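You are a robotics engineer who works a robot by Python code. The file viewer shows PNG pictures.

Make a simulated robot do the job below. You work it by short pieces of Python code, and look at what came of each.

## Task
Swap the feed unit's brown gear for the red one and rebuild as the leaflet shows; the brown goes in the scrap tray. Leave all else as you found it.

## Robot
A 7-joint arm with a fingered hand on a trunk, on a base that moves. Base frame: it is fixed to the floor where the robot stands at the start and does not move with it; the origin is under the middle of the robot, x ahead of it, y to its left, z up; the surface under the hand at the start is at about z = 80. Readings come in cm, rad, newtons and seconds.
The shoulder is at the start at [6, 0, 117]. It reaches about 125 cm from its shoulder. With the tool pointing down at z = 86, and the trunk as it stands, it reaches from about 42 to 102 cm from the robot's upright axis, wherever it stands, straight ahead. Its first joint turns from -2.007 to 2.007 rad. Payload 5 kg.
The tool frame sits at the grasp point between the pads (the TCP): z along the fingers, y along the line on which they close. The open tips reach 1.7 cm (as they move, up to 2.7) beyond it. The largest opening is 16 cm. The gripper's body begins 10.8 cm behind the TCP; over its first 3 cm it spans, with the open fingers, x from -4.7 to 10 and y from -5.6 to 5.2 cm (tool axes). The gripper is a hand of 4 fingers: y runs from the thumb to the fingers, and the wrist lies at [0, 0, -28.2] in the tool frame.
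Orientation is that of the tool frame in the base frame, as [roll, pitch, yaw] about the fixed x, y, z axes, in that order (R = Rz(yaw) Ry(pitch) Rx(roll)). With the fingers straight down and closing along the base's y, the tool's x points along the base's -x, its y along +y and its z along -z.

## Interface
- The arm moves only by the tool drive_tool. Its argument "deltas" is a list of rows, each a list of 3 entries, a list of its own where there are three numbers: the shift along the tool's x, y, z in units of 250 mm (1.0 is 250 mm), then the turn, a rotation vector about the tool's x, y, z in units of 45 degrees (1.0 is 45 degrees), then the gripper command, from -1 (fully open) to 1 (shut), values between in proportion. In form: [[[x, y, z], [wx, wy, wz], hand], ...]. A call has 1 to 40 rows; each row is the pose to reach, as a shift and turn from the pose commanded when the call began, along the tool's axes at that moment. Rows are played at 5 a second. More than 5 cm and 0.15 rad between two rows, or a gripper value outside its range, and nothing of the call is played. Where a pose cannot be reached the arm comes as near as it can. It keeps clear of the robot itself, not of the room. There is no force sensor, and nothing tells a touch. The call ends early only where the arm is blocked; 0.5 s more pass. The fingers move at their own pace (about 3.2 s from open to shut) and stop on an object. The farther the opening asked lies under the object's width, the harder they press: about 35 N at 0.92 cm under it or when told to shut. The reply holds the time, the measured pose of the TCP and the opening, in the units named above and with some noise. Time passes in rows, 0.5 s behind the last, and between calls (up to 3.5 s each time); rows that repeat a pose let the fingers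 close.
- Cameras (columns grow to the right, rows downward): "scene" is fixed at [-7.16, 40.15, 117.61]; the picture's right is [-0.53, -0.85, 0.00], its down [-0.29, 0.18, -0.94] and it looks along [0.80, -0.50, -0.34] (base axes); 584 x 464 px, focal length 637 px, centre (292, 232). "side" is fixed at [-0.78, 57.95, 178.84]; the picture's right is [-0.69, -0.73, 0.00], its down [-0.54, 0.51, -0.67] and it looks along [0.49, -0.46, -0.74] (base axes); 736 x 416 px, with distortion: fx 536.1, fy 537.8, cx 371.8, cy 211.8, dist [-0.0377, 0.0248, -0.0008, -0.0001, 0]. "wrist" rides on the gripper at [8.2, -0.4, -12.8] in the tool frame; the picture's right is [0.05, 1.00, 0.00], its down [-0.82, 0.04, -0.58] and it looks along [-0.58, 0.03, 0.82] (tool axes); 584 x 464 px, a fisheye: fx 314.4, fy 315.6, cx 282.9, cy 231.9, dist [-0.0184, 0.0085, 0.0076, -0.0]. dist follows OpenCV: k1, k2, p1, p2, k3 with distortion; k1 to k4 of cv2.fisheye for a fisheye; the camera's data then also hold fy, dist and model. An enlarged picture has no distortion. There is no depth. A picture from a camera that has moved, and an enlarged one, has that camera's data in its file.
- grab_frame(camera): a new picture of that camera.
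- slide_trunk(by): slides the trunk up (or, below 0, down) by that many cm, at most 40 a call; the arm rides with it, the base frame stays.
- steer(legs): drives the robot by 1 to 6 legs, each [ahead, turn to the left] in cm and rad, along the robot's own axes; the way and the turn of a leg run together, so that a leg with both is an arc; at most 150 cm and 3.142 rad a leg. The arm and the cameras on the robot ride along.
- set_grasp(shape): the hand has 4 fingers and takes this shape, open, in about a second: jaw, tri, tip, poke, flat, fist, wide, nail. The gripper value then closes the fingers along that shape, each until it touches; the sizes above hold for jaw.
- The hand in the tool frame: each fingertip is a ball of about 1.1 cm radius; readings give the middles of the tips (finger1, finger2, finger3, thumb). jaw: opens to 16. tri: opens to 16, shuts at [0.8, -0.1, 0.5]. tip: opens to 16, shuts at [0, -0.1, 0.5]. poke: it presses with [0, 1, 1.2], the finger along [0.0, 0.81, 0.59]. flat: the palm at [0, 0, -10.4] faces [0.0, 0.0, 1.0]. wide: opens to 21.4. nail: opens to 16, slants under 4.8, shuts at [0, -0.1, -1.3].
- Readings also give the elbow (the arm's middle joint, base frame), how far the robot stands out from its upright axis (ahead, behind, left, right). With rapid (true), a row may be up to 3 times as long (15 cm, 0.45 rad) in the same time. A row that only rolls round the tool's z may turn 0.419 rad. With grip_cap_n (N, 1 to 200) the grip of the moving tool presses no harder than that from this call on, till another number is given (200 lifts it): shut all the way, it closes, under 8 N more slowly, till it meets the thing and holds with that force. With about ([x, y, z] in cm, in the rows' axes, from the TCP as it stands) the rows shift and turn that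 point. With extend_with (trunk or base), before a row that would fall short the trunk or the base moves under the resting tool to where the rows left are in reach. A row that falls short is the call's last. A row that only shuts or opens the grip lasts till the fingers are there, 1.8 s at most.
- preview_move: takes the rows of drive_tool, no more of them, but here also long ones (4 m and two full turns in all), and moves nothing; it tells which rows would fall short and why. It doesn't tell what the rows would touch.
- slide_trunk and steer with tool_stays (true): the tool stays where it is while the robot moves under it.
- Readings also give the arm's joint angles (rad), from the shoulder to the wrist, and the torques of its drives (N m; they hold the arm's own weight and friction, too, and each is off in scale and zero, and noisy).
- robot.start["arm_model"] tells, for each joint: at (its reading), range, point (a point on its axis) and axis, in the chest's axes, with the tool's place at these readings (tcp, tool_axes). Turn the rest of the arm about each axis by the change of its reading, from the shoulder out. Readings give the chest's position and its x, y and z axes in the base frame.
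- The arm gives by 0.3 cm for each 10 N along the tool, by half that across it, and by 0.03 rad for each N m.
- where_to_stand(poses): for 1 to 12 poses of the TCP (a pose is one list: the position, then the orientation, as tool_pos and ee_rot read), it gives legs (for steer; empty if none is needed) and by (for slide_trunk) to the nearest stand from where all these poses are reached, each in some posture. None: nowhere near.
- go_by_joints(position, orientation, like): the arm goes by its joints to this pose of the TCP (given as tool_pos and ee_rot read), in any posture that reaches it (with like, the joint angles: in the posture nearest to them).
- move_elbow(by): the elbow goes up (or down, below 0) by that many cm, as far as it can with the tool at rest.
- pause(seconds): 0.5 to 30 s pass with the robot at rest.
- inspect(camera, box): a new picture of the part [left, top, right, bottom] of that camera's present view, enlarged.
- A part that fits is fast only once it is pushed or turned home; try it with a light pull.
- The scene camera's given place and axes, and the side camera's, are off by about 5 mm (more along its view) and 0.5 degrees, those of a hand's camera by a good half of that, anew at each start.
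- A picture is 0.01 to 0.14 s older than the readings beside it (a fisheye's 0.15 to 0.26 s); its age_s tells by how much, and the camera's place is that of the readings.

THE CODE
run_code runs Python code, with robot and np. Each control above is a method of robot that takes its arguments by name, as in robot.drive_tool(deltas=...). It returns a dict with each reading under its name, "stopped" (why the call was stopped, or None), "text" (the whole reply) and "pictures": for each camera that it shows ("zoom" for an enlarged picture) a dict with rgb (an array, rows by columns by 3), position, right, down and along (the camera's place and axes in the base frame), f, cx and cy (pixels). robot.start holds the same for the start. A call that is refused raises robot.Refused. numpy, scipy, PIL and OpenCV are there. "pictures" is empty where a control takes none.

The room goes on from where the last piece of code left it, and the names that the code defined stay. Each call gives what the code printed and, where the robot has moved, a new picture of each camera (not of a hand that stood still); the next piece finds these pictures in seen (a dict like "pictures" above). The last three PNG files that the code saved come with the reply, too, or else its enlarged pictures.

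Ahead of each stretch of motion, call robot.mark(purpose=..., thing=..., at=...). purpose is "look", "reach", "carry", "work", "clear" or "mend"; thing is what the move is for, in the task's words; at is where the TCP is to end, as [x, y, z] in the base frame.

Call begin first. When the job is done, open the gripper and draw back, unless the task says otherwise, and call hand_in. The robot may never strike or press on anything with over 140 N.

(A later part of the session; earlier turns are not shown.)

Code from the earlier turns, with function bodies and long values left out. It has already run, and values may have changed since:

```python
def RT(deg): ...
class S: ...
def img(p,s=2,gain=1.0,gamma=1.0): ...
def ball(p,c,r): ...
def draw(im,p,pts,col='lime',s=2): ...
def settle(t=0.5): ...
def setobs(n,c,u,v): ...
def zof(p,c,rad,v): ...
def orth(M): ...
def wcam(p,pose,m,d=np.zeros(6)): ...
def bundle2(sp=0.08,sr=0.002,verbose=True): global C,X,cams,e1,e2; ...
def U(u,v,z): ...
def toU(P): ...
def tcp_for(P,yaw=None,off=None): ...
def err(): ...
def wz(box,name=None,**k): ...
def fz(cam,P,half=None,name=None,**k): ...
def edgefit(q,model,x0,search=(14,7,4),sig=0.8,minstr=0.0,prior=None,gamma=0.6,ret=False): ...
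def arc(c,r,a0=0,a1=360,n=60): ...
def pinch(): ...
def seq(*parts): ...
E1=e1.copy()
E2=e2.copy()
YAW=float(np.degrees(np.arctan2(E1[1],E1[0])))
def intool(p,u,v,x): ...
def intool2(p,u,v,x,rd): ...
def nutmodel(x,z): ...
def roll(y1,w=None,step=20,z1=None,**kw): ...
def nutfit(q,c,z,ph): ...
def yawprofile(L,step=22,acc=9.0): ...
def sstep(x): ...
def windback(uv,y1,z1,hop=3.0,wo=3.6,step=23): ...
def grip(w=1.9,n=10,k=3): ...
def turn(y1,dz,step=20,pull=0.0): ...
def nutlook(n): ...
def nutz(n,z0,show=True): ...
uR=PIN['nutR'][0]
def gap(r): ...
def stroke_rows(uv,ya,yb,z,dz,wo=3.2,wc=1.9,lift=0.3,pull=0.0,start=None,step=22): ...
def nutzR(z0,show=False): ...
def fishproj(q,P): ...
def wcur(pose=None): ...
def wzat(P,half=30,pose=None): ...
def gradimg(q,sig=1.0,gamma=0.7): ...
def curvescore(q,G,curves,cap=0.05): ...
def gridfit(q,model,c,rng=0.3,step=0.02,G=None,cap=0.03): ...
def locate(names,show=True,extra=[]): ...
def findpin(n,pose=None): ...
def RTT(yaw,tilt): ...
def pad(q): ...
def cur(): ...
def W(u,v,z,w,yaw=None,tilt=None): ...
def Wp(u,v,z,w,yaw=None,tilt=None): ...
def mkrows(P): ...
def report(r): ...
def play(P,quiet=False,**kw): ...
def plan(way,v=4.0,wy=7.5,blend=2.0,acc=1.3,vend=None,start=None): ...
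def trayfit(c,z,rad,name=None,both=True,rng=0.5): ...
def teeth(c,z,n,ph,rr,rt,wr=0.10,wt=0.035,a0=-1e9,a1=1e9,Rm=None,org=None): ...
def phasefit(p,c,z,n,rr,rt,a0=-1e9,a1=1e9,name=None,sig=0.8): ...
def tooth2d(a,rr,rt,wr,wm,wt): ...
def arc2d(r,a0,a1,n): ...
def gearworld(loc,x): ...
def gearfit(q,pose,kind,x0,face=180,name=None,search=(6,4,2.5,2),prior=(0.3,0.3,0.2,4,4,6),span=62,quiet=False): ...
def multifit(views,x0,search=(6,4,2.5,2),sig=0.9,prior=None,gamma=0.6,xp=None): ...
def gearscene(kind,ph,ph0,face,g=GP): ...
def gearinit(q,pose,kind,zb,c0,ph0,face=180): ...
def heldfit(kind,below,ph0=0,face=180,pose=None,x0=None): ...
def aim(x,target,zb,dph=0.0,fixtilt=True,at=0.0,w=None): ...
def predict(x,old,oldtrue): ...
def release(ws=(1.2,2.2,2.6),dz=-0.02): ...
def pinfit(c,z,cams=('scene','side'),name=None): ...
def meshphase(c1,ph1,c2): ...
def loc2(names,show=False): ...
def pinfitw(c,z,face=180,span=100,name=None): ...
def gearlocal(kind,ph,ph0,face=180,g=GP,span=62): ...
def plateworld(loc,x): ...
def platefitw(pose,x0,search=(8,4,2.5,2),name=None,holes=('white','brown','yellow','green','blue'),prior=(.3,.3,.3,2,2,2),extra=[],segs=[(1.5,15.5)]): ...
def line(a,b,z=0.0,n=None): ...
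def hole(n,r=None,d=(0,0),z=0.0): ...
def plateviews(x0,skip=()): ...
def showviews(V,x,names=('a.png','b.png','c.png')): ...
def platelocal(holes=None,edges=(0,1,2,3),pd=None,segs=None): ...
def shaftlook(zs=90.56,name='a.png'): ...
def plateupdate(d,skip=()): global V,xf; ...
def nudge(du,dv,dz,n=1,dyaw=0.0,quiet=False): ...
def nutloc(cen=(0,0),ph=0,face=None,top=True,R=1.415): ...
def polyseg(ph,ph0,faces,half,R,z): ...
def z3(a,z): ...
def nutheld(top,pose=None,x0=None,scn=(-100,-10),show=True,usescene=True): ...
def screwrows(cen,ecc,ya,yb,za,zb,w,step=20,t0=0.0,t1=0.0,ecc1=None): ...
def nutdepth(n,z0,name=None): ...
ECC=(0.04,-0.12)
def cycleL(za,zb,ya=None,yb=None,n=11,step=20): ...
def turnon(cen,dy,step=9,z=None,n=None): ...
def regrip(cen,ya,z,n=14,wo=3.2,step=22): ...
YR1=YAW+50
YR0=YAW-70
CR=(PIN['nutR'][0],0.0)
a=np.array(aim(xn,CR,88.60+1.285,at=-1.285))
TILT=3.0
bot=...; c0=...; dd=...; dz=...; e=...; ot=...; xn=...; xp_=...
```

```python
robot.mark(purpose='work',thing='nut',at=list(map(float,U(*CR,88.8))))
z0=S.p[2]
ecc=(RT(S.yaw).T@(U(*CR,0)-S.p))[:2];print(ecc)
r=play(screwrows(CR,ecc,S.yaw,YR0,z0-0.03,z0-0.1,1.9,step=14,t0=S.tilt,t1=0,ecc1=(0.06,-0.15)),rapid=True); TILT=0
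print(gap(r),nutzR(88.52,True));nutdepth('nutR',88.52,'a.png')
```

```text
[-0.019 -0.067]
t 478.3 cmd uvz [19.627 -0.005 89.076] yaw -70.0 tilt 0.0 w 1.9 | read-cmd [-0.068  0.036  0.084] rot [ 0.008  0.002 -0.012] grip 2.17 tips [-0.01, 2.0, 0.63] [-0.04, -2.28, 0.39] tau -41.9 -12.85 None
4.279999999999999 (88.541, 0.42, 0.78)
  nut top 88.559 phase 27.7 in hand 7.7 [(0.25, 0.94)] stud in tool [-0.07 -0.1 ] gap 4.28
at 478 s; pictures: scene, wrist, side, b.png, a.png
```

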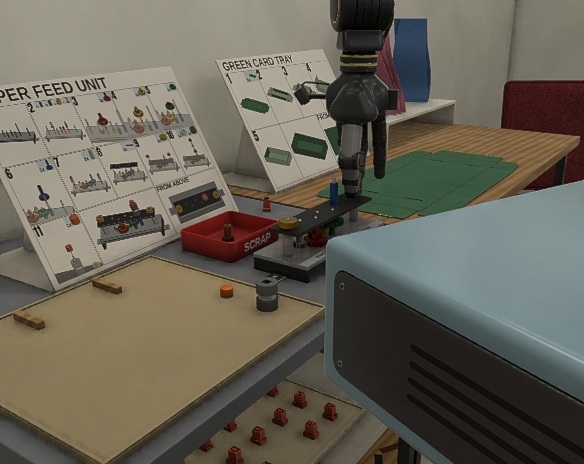

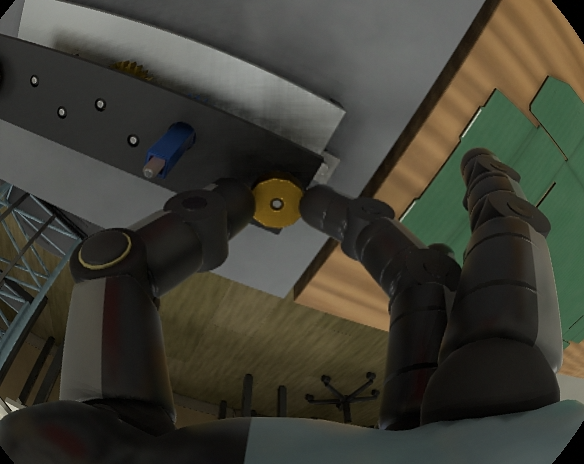

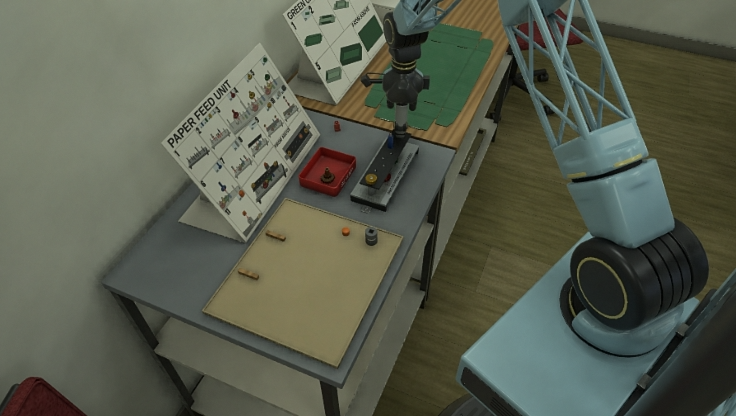

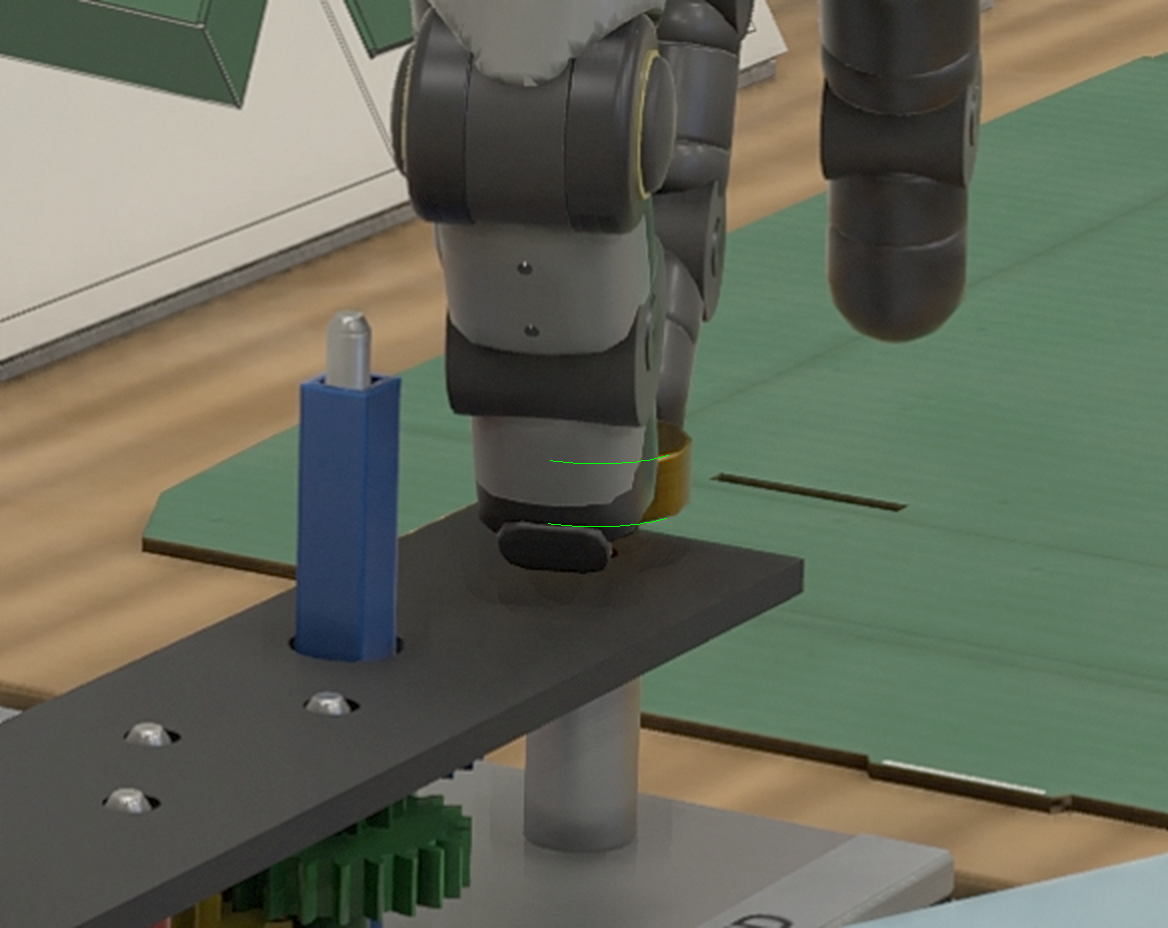

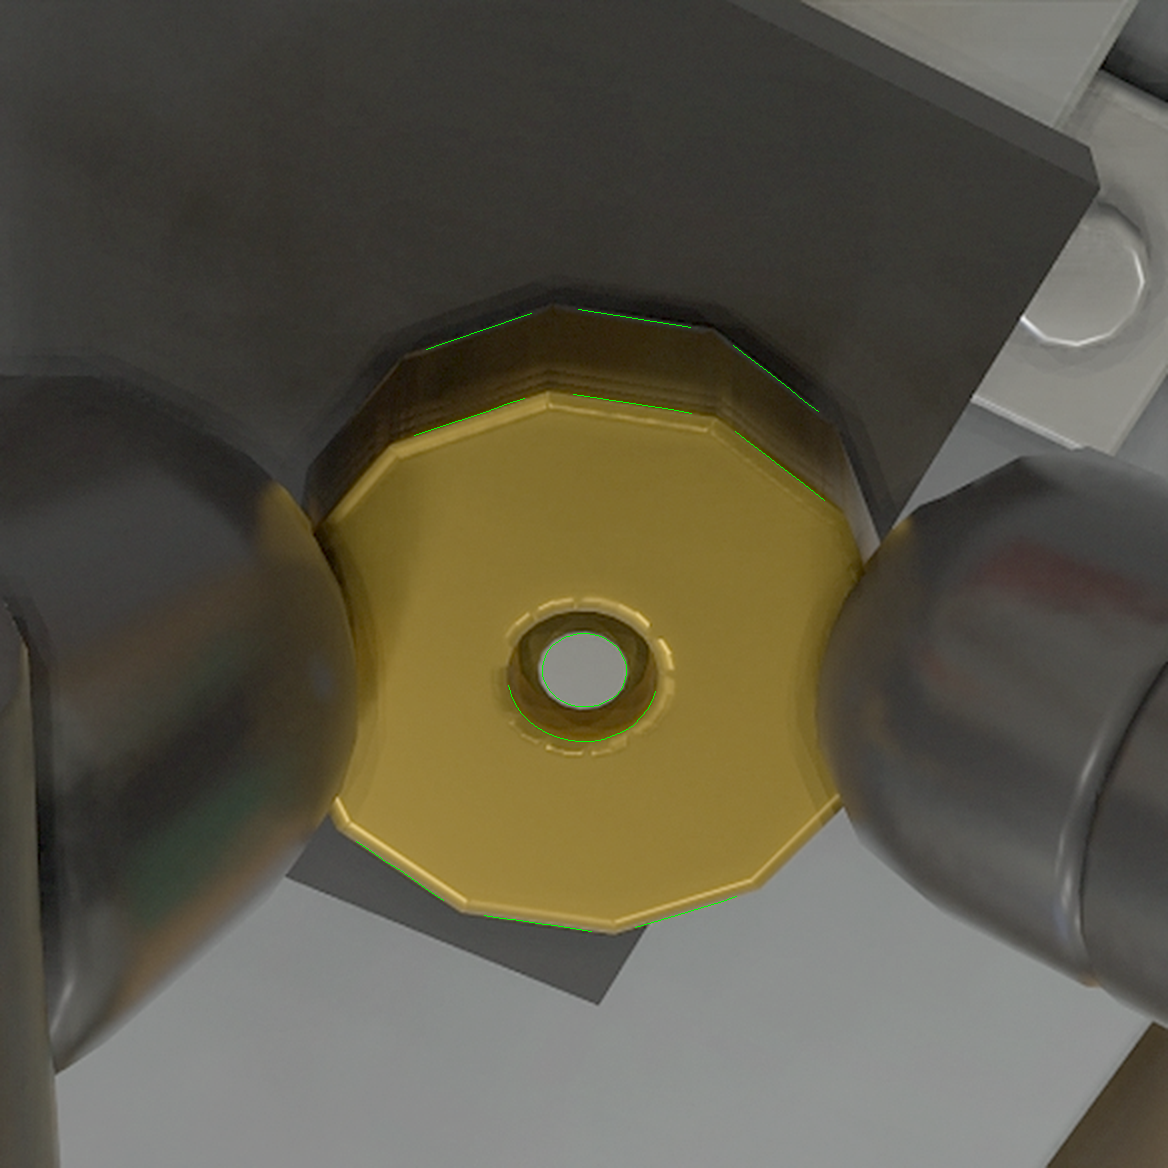

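```python
for i,(p,y,w,r_) in list(enumerate(S.log))[-32:]:
    print(i,np.round(toU(p),2),round(y-YAW,1),w,round(gap(r_),2),round(r_.get('time',0),1) if 'time' in r_ else '')
print(r.keys())
```

```text
116 [ 8.86 -0.04 87.07] 0.1 4.2 7.12 
117 [ 8.86 -0.04 87.07] 0.1 6.4 8.51 
118 [ 3.86 -0.74 93.  ] 0.0 8.0 10.2 
119 [-16.78  -5.45  82.68] 0.0 3.7 6.0 
120 [-16.82  -5.5   82.62] 0.0 1.9 4.34 
121 [-0.05 -0.04 90.8 ] 157.0 1.9 4.34 
122 [-0.19 -0.13 90.37] 157.0 1.9 4.34 
123 [-0.18 -0.19 89.72] 157.0 1.9 4.4 
124 [-0.17 -0.15 88.92] 157.0 1.9 4.4 
125 [-0.13 -0.1  88.77] -210.0 1.9 4.53 
126 [-0.08 -0.09 88.8 ] 157.0 3.2 5.5 
127 [-0.09 -0.08 88.7 ] -210.0 1.9 4.3 
128 [-0.08 -0.09 88.74] 157.0 3.2 5.45 
129 [-0.09 -0.08 88.68] -210.0 1.9 4.39 
130 [-0.08 -0.09 88.72] 157.0 3.2 5.59 
131 [ 0.07 -0.11 88.68] -130.0 1.9 4.49 
132 [-0.02 -0.13 88.68] -170.0 1.9 4.49 
133 [-0.09 -0.08 88.68] -210.0 1.9 4.23 
134 [ 0.07 -0.11 88.68] -129.6 1.9 4.34 
135 [ 0.03 -0.12 88.68] -149.6 1.9 4.34 
136 [-0.02 -0.13 88.68] -169.6 1.9 4.34 
137 [-0.06 -0.11 88.68] -189.6 1.9 4.34 
138 [-0.09 -0.08 88.68] -209.6 1.9 4.27 
139 [-0.12 -0.05 88.68] -228.6 1.9 4.27 
140 [-0.12 -0.05 88.71] -228.6 3.5 5.65 
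141 [-20.71  -5.33  82.66] 0.0 3.7 6.09 
142 [-20.71  -5.4   82.63] 0.0 1.9 4.43 
143 [19.36  0.15 90.75] 50.0 1.9 4.43 
144 [19.41  0.01 90.38] 50.0 1.9 4.43 
145 [19.35  0.07 89.83] 50.0 1.9 4.43 
146 [19.4   0.03 89.18] 50.0 1.9 4.43 
147 [19.63 -0.01 89.08] -70.0 1.9 4.28 
dict_keys(['stopped', 'text', 'time_s', 'tool_pos', 'ee_rot', 'grip_width', 'shape', 'fingertips', 'joint angles', 'joint torques', 'elbow', "joints allow a turn about the tool's z of", 'trunk travel left (down, up)', 'robot x, y, heading', 'stands out', 'chest position', 'chest axes', 'pictures'])
at 478 s; pictures: none, as the robot has not moved
```

```python
def stroke(z,z2,ya=None,yb=None,n=11,quiet=True):
    ya=YR1 if ya is None else ya;yb=YR0 if yb is None else yb
    rows=regrip(CR,ya,z)+screwrows(CR,ECC,ya,yb,z,z2,1.9)
    r=play(rows,rapid=True,grip_cap_n=n,quiet=quiet);print(len(rows),'rows t',r['time_s'],'gap',round(gap(r),2),'tau7',r['joint torques'][6],'z',r['tool_pos'][2]);return r
r=stroke(88.98,88.93,ya=YR1+4)
a=nutdepth('nutR',88.5)
if 4.15<gap(r)<4.7:
    r=stroke(88.95,88.9,ya=YR1+4);a=nutdepth('nutR',88.48,'a.png');print(nutzR(88.48,True))
```

```text
20 rows t 484.3 gap 4.43 tau7 0.11 z 88.99
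  nut top 88.574 phase 22.0 in hand 2.0 [(0.26, 0.9)] stud in tool [-0.02 -0.16] gap 4.43
20 rows t 490.0 gap 4.62 tau7 0.22 z 88.98
  nut top 88.533 phase 20.0 in hand 30.0 [(0.24, 0.82)] stud in tool [-0.05 -0.14] gap 4.62
(88.574, 0.87, 0.57)
at 490 s; pictures: scene, wrist, side, a.png, b.png
```

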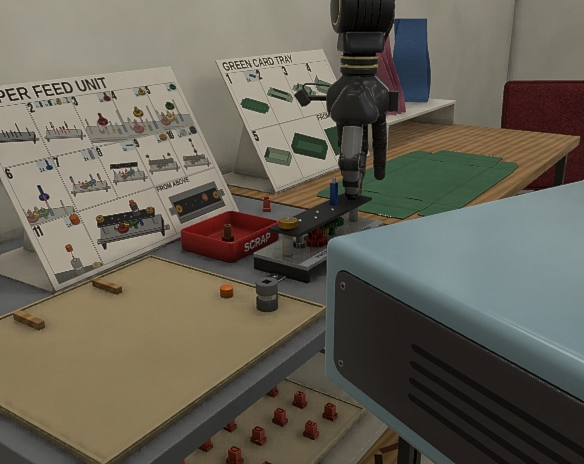

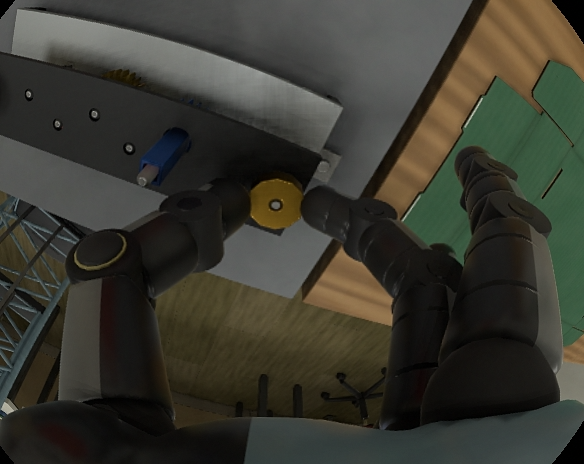

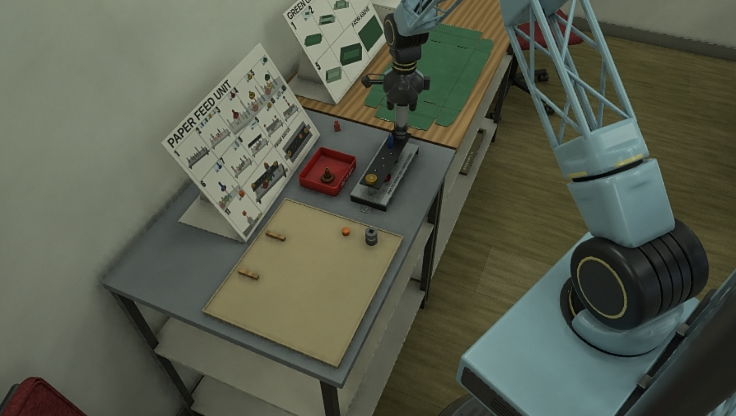

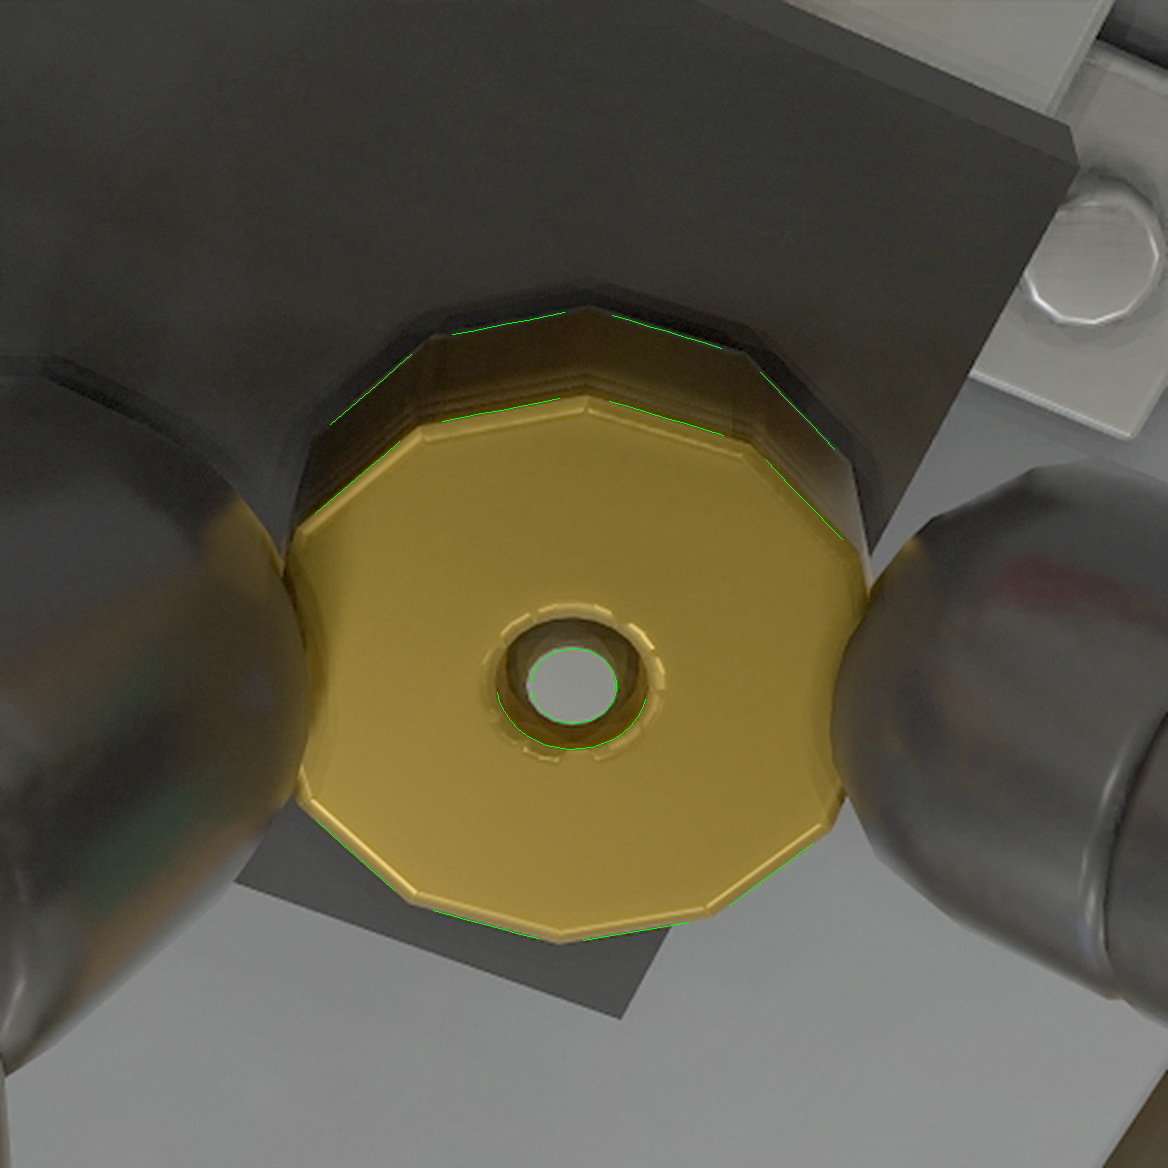

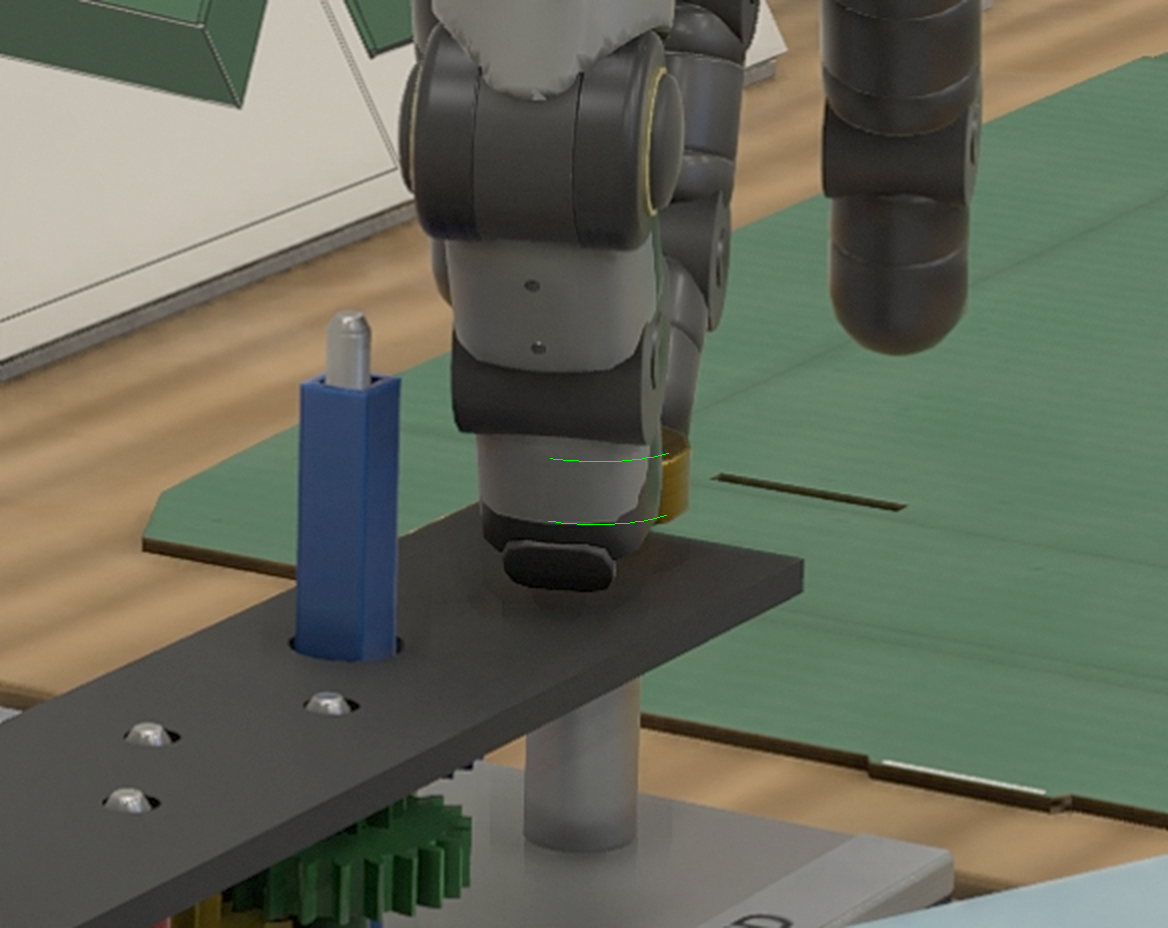

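```python
def stroke2(z,z2,ya=None,yb=None,n=11):
    ya=YR1 if ya is None else ya;yb=YR0 if yb is None else yb
    zm=(z+z2)/2
    rows=regrip(CR,ya,z)+screwrows(CR,ECC,ya,yb,z,zm,1.9)
    keep=(S.p.copy(),S.yaw);S.p=np.array(rows[-1][:3]);S.yaw=rows[-1][3]
    try: rows2=regrip(CR,ya,zm)+screwrows(CR,ECC,ya,yb,zm,z2,1.9)
    finally: S.p,S.yaw=keep
    r=play(rows+rows2,rapid=True,grip_cap_n=n,quiet=True);print(len(rows+rows2),'rows t',r['time_s'],'gap',round(gap(r),2),'tau7',r['joint torques'][6],'z',r['tool_pos'][2]);return r
def nutzR2(z0,name=None):
    p=fz('scene',U(uR,0,88))
    def model(x): return [arc(U(uR,0,x[0]-0.9),1.37,262,290,25),arc(U(uR,0,x[0]),1.37,330,355,25)]
    s,t=gridfit(p,lambda y:model(y),[z0,0],0.15,0.01,G=gradimg(p,1.0))
    x,m,fr=edgefit(p,model,[t[0]],search=(3,2))
    if name:
        im=img(p,gamma=0.7)
        for a in model(x): draw(im,p,a)
        im.save(name)
    return round(float(x[0]),3),round(m,2),round(fr,2)
print(nutzR2(88.48))
r=stroke2(88.93,88.88,ya=YR1+4);a=nutdepth('nutR',88.45);print(nutzR2(88.43))
if 4.15<gap(r)<4.75:
    r=stroke2(88.9,88.85,ya=YR1+4);a=nutdepth('nutR',88.38,'a.png');print(nutzR2(88.36,'b.png'))
```

```text
(88.493, 0.22, 0.9)
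40 rows t 500.8 gap 4.39 tau7 0.18 z 88.73
  nut top 88.41 phase 15.6 in hand 25.6 [(0.25, 1.0)] stud in tool [-0.05 -0.12] gap 4.39
(88.405, 0.34, 0.94)
40 rows t 512.0 gap 4.56 tau7 0.03 z 88.68
  nut top 88.243 phase 9.0 in hand 19.0 [(0.32, 0.99)] stud in tool [ 0.1  -0.06] gap 4.56
(88.357, 0.24, 0.98)
at 512 s; pictures: scene, wrist, side, a.png, b.png
```

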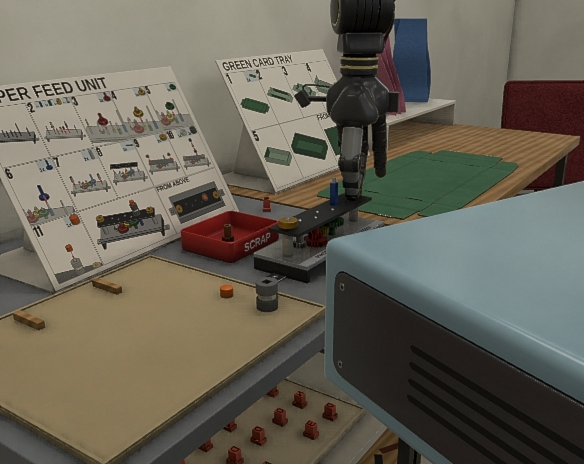

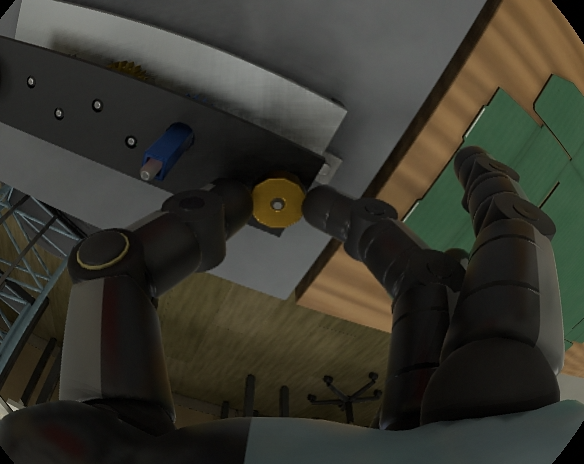

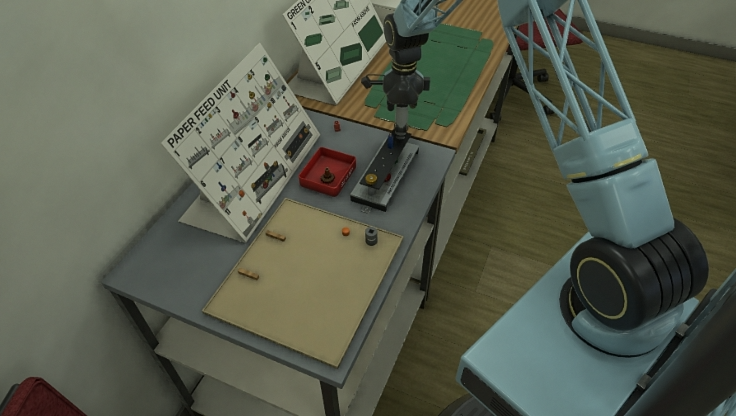

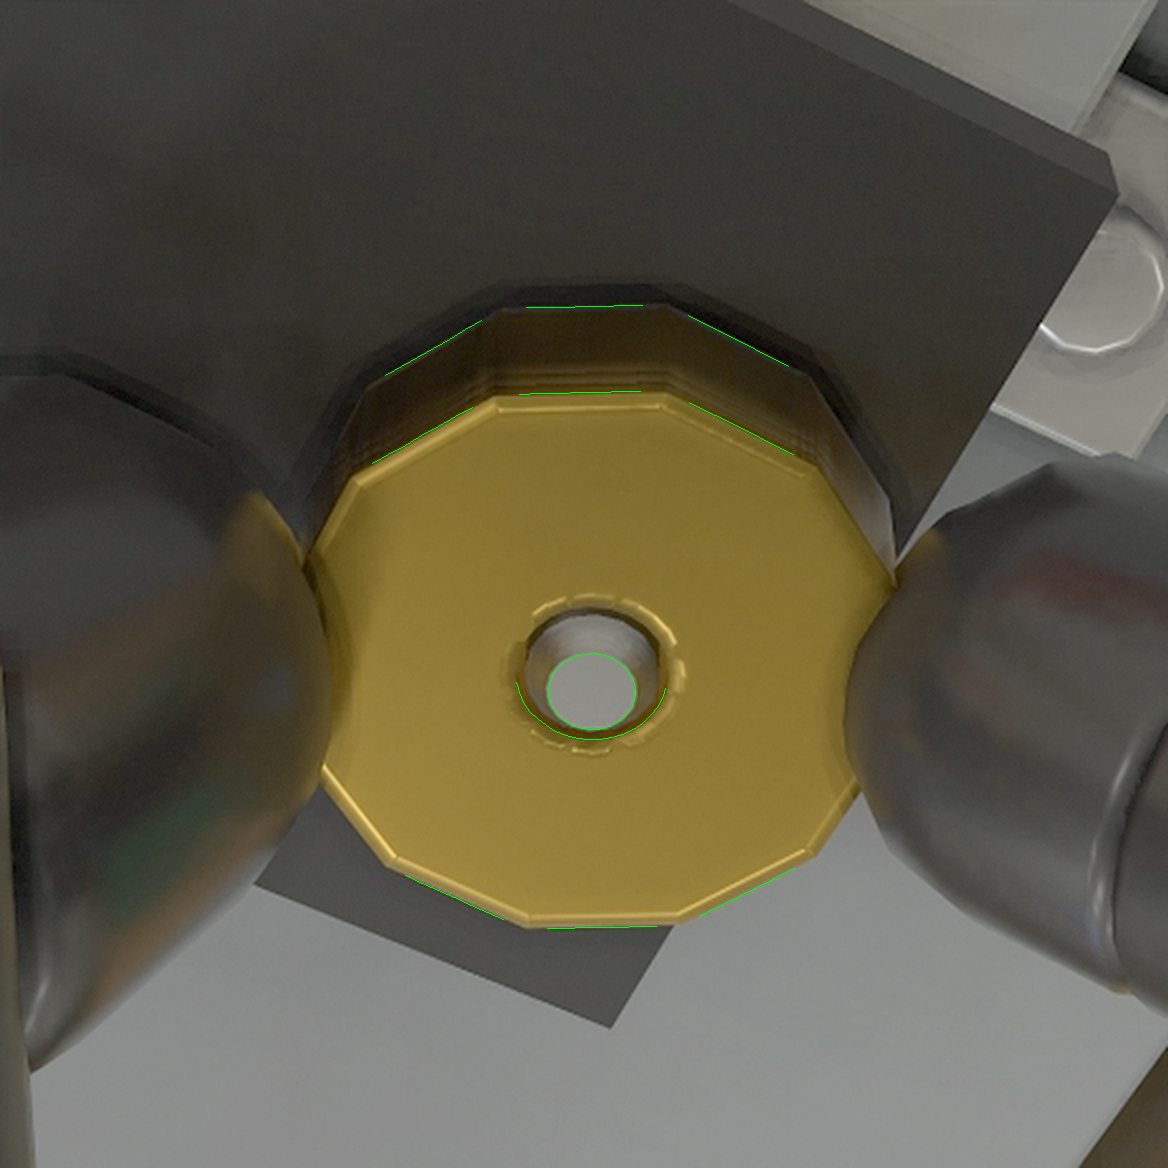

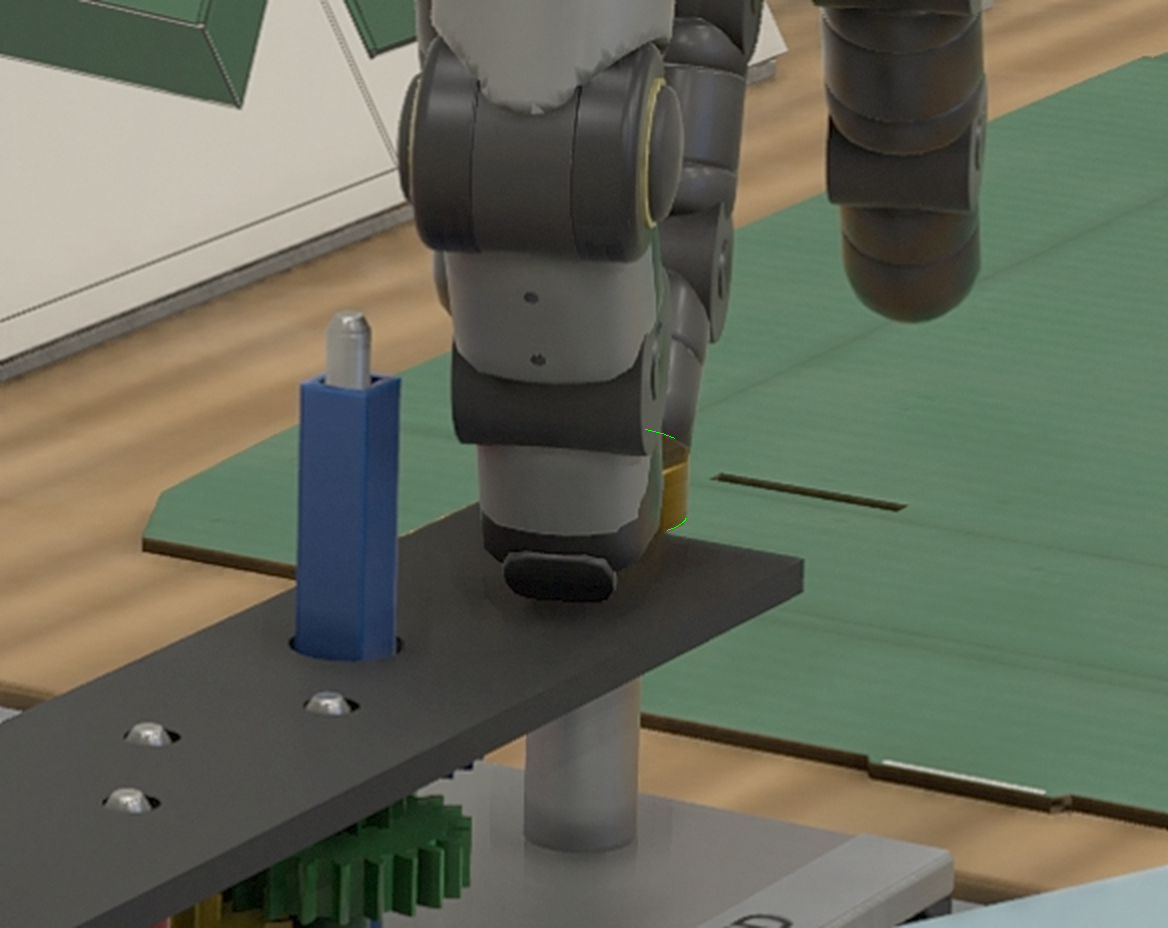

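```python
r=stroke2(88.86,88.85,ya=YR1+1,n=12);a=nutdepth('nutR',88.28);zz=nutzR2(88.29);print(zz)
if 4.1<gap(r)<4.75 and zz[0]>88.26:
    r=stroke2(88.85,88.84,ya=YR1+1,n=13);a=nutdepth('nutR',88.22,'a.png');print(nutzR2(88.23,'b.png'))
```

```text
40 rows t 523.3 gap 4.42 tau7 0.05 z 88.85
  nut top 88.261 phase 6.9 in hand 16.9 [(0.47, 0.84)] stud in tool [-0.04 -0.08] gap 4.42
(88.248, 0.43, 0.81)
at 523 s; pictures: scene, wrist, side, 819_zoom.png, 820_zoom.png
```

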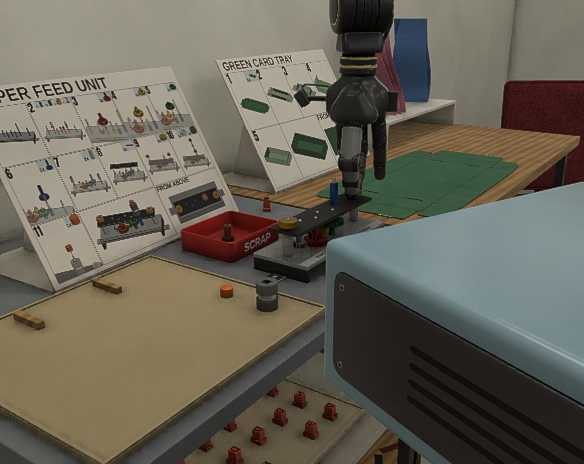

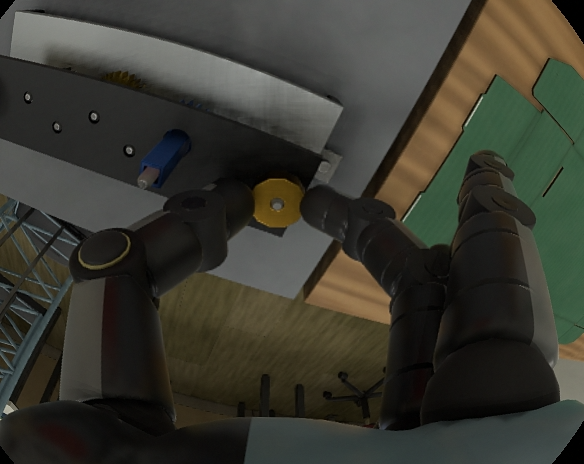

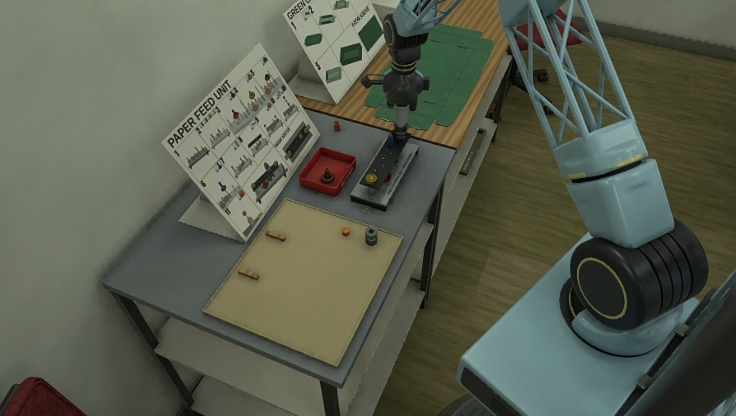

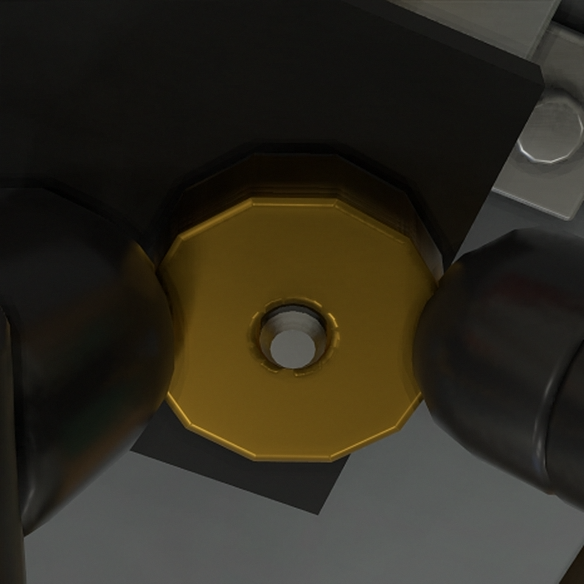

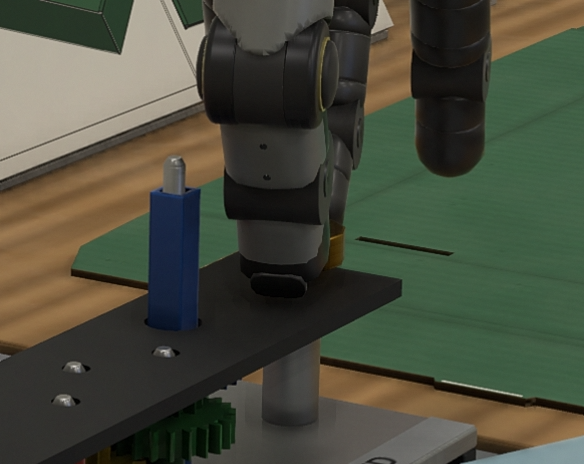

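```python
for k in range(2):
    r=stroke(88.85,88.84,ya=YR1+0.5,n=14);a=nutdepth('nutR',88.22,'a.png');zz=nutzR2(88.22,'b.png');print(zz)
    if not(4.1<gap(r)<4.75) or abs(a[2]-16.9)>4 or r['joint torques'][6]>0.3: break
```

```text
20 rows t 529.1 gap 4.36 tau7 -0.06 z 88.84
  nut top 88.238 phase 11.8 in hand 21.8 [(0.27, 0.84)] stud in tool [ 0.02 -0.1 ] gap 4.36
(88.209, 0.62, 0.86)
at 529 s; pictures: scene, wrist, side, a.png, b.png
```

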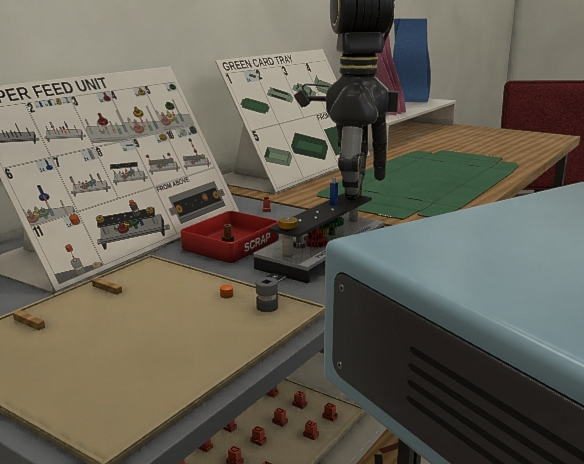

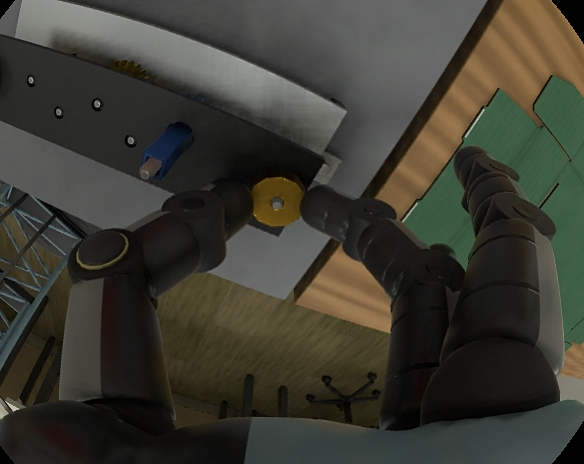

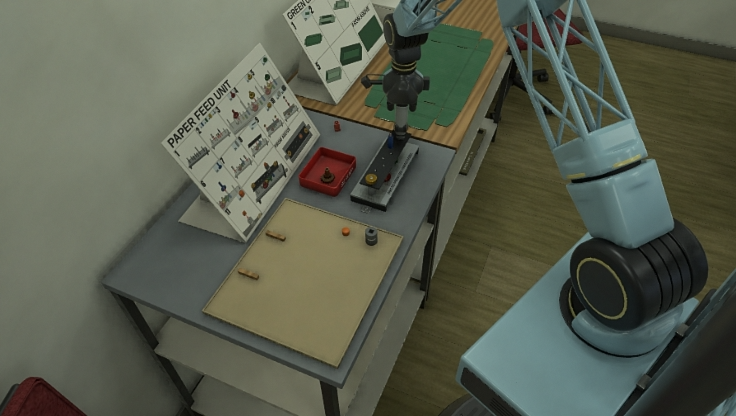

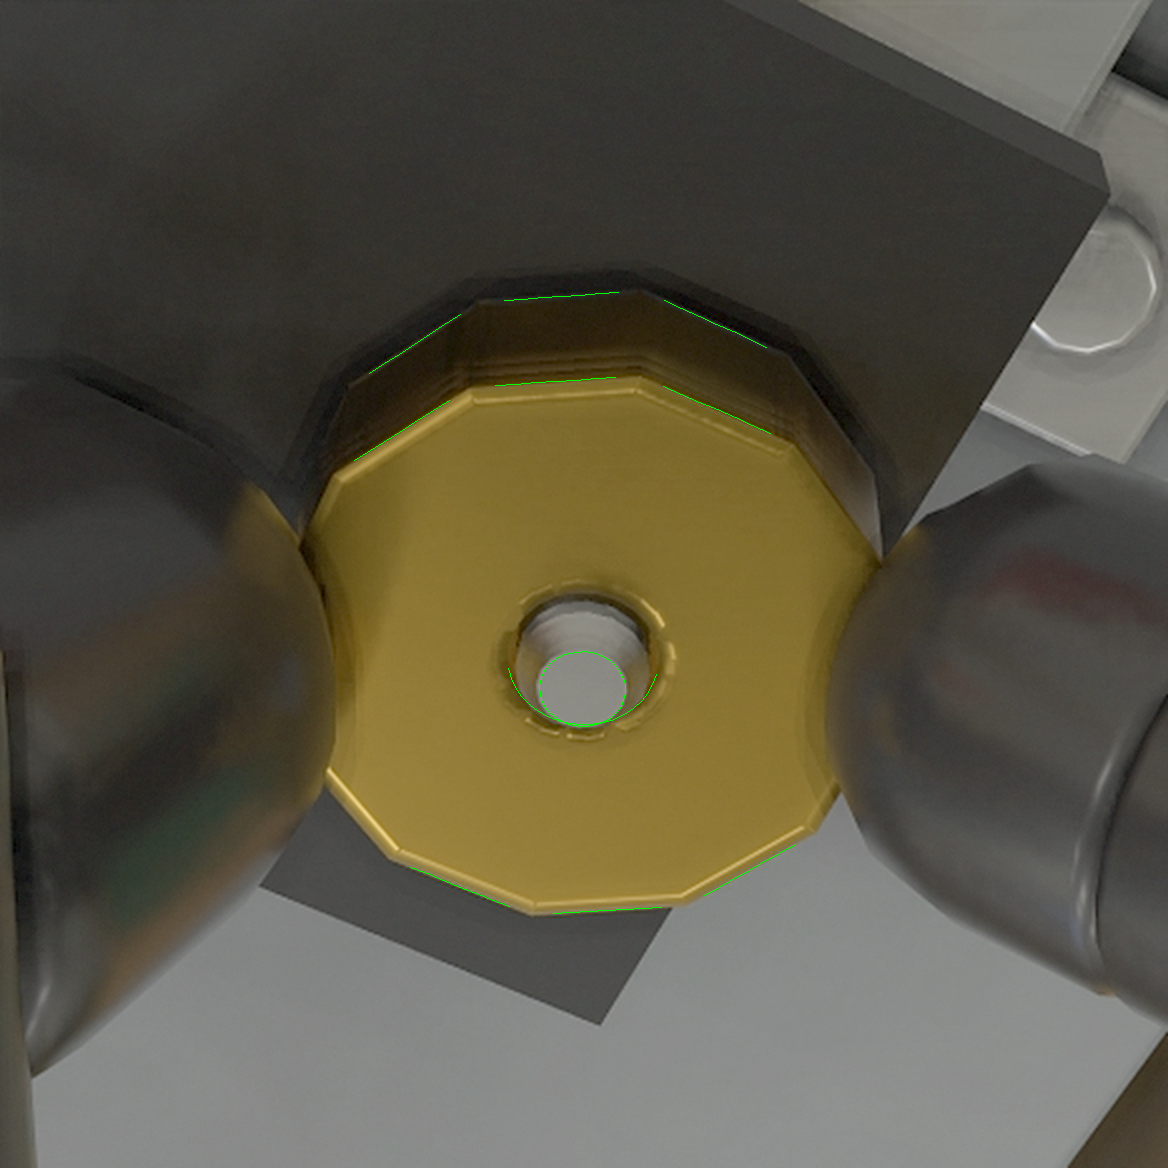

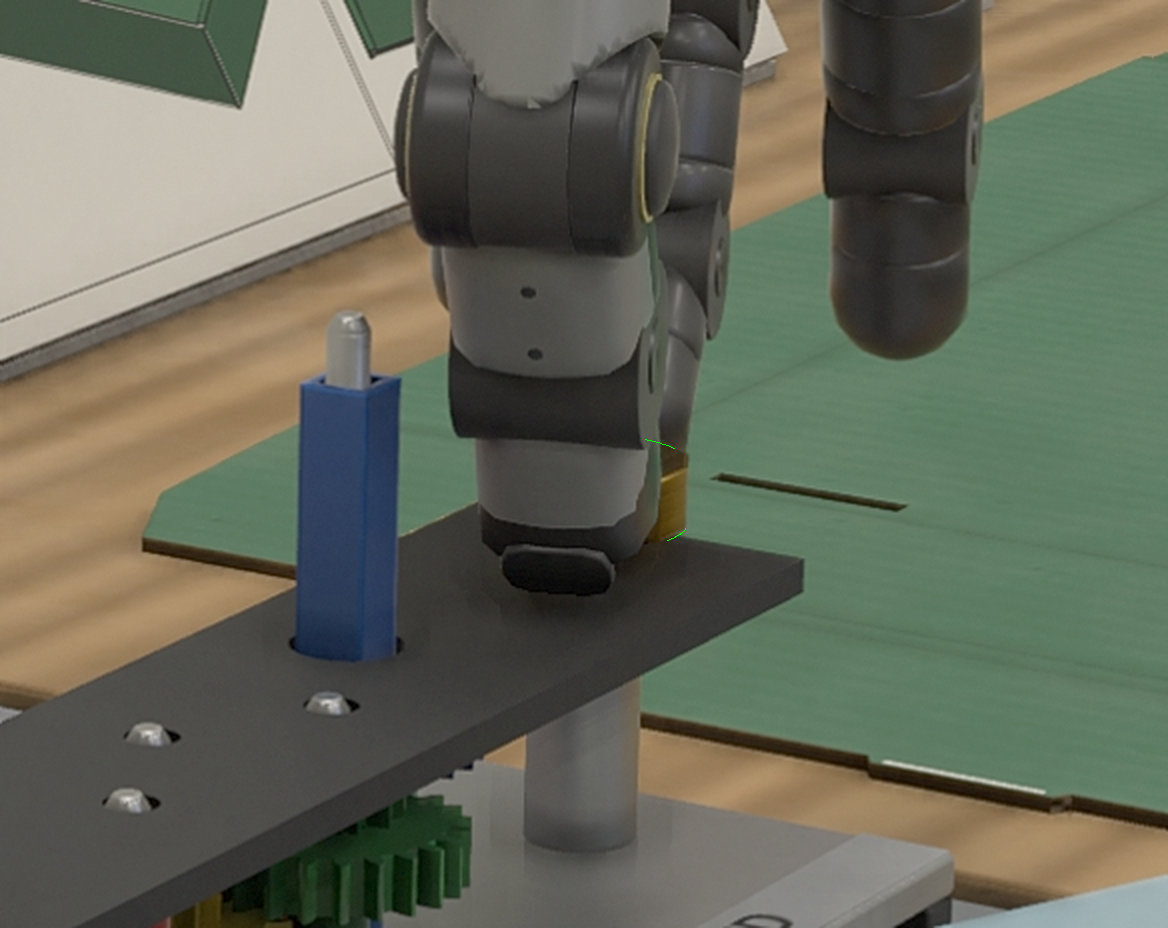

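```python
r=stroke(88.84,88.83,ya=YR1+4,n=15);a=nutdepth('nutR',88.2,'a.png');zz=nutzR2(88.2,'b.png');print(zz)
```

```text
20 rows t 535.0 gap 4.18 tau7 0.03 z 88.82
  nut top 88.262 phase 10.5 in hand 20.5 [(0.32, 0.88)] stud in tool [-0.03 -0.11] gap 4.18
(88.216, 0.3, 0.98)
at 535 s; pictures: scene, wrist, side, a.png, b.png
```

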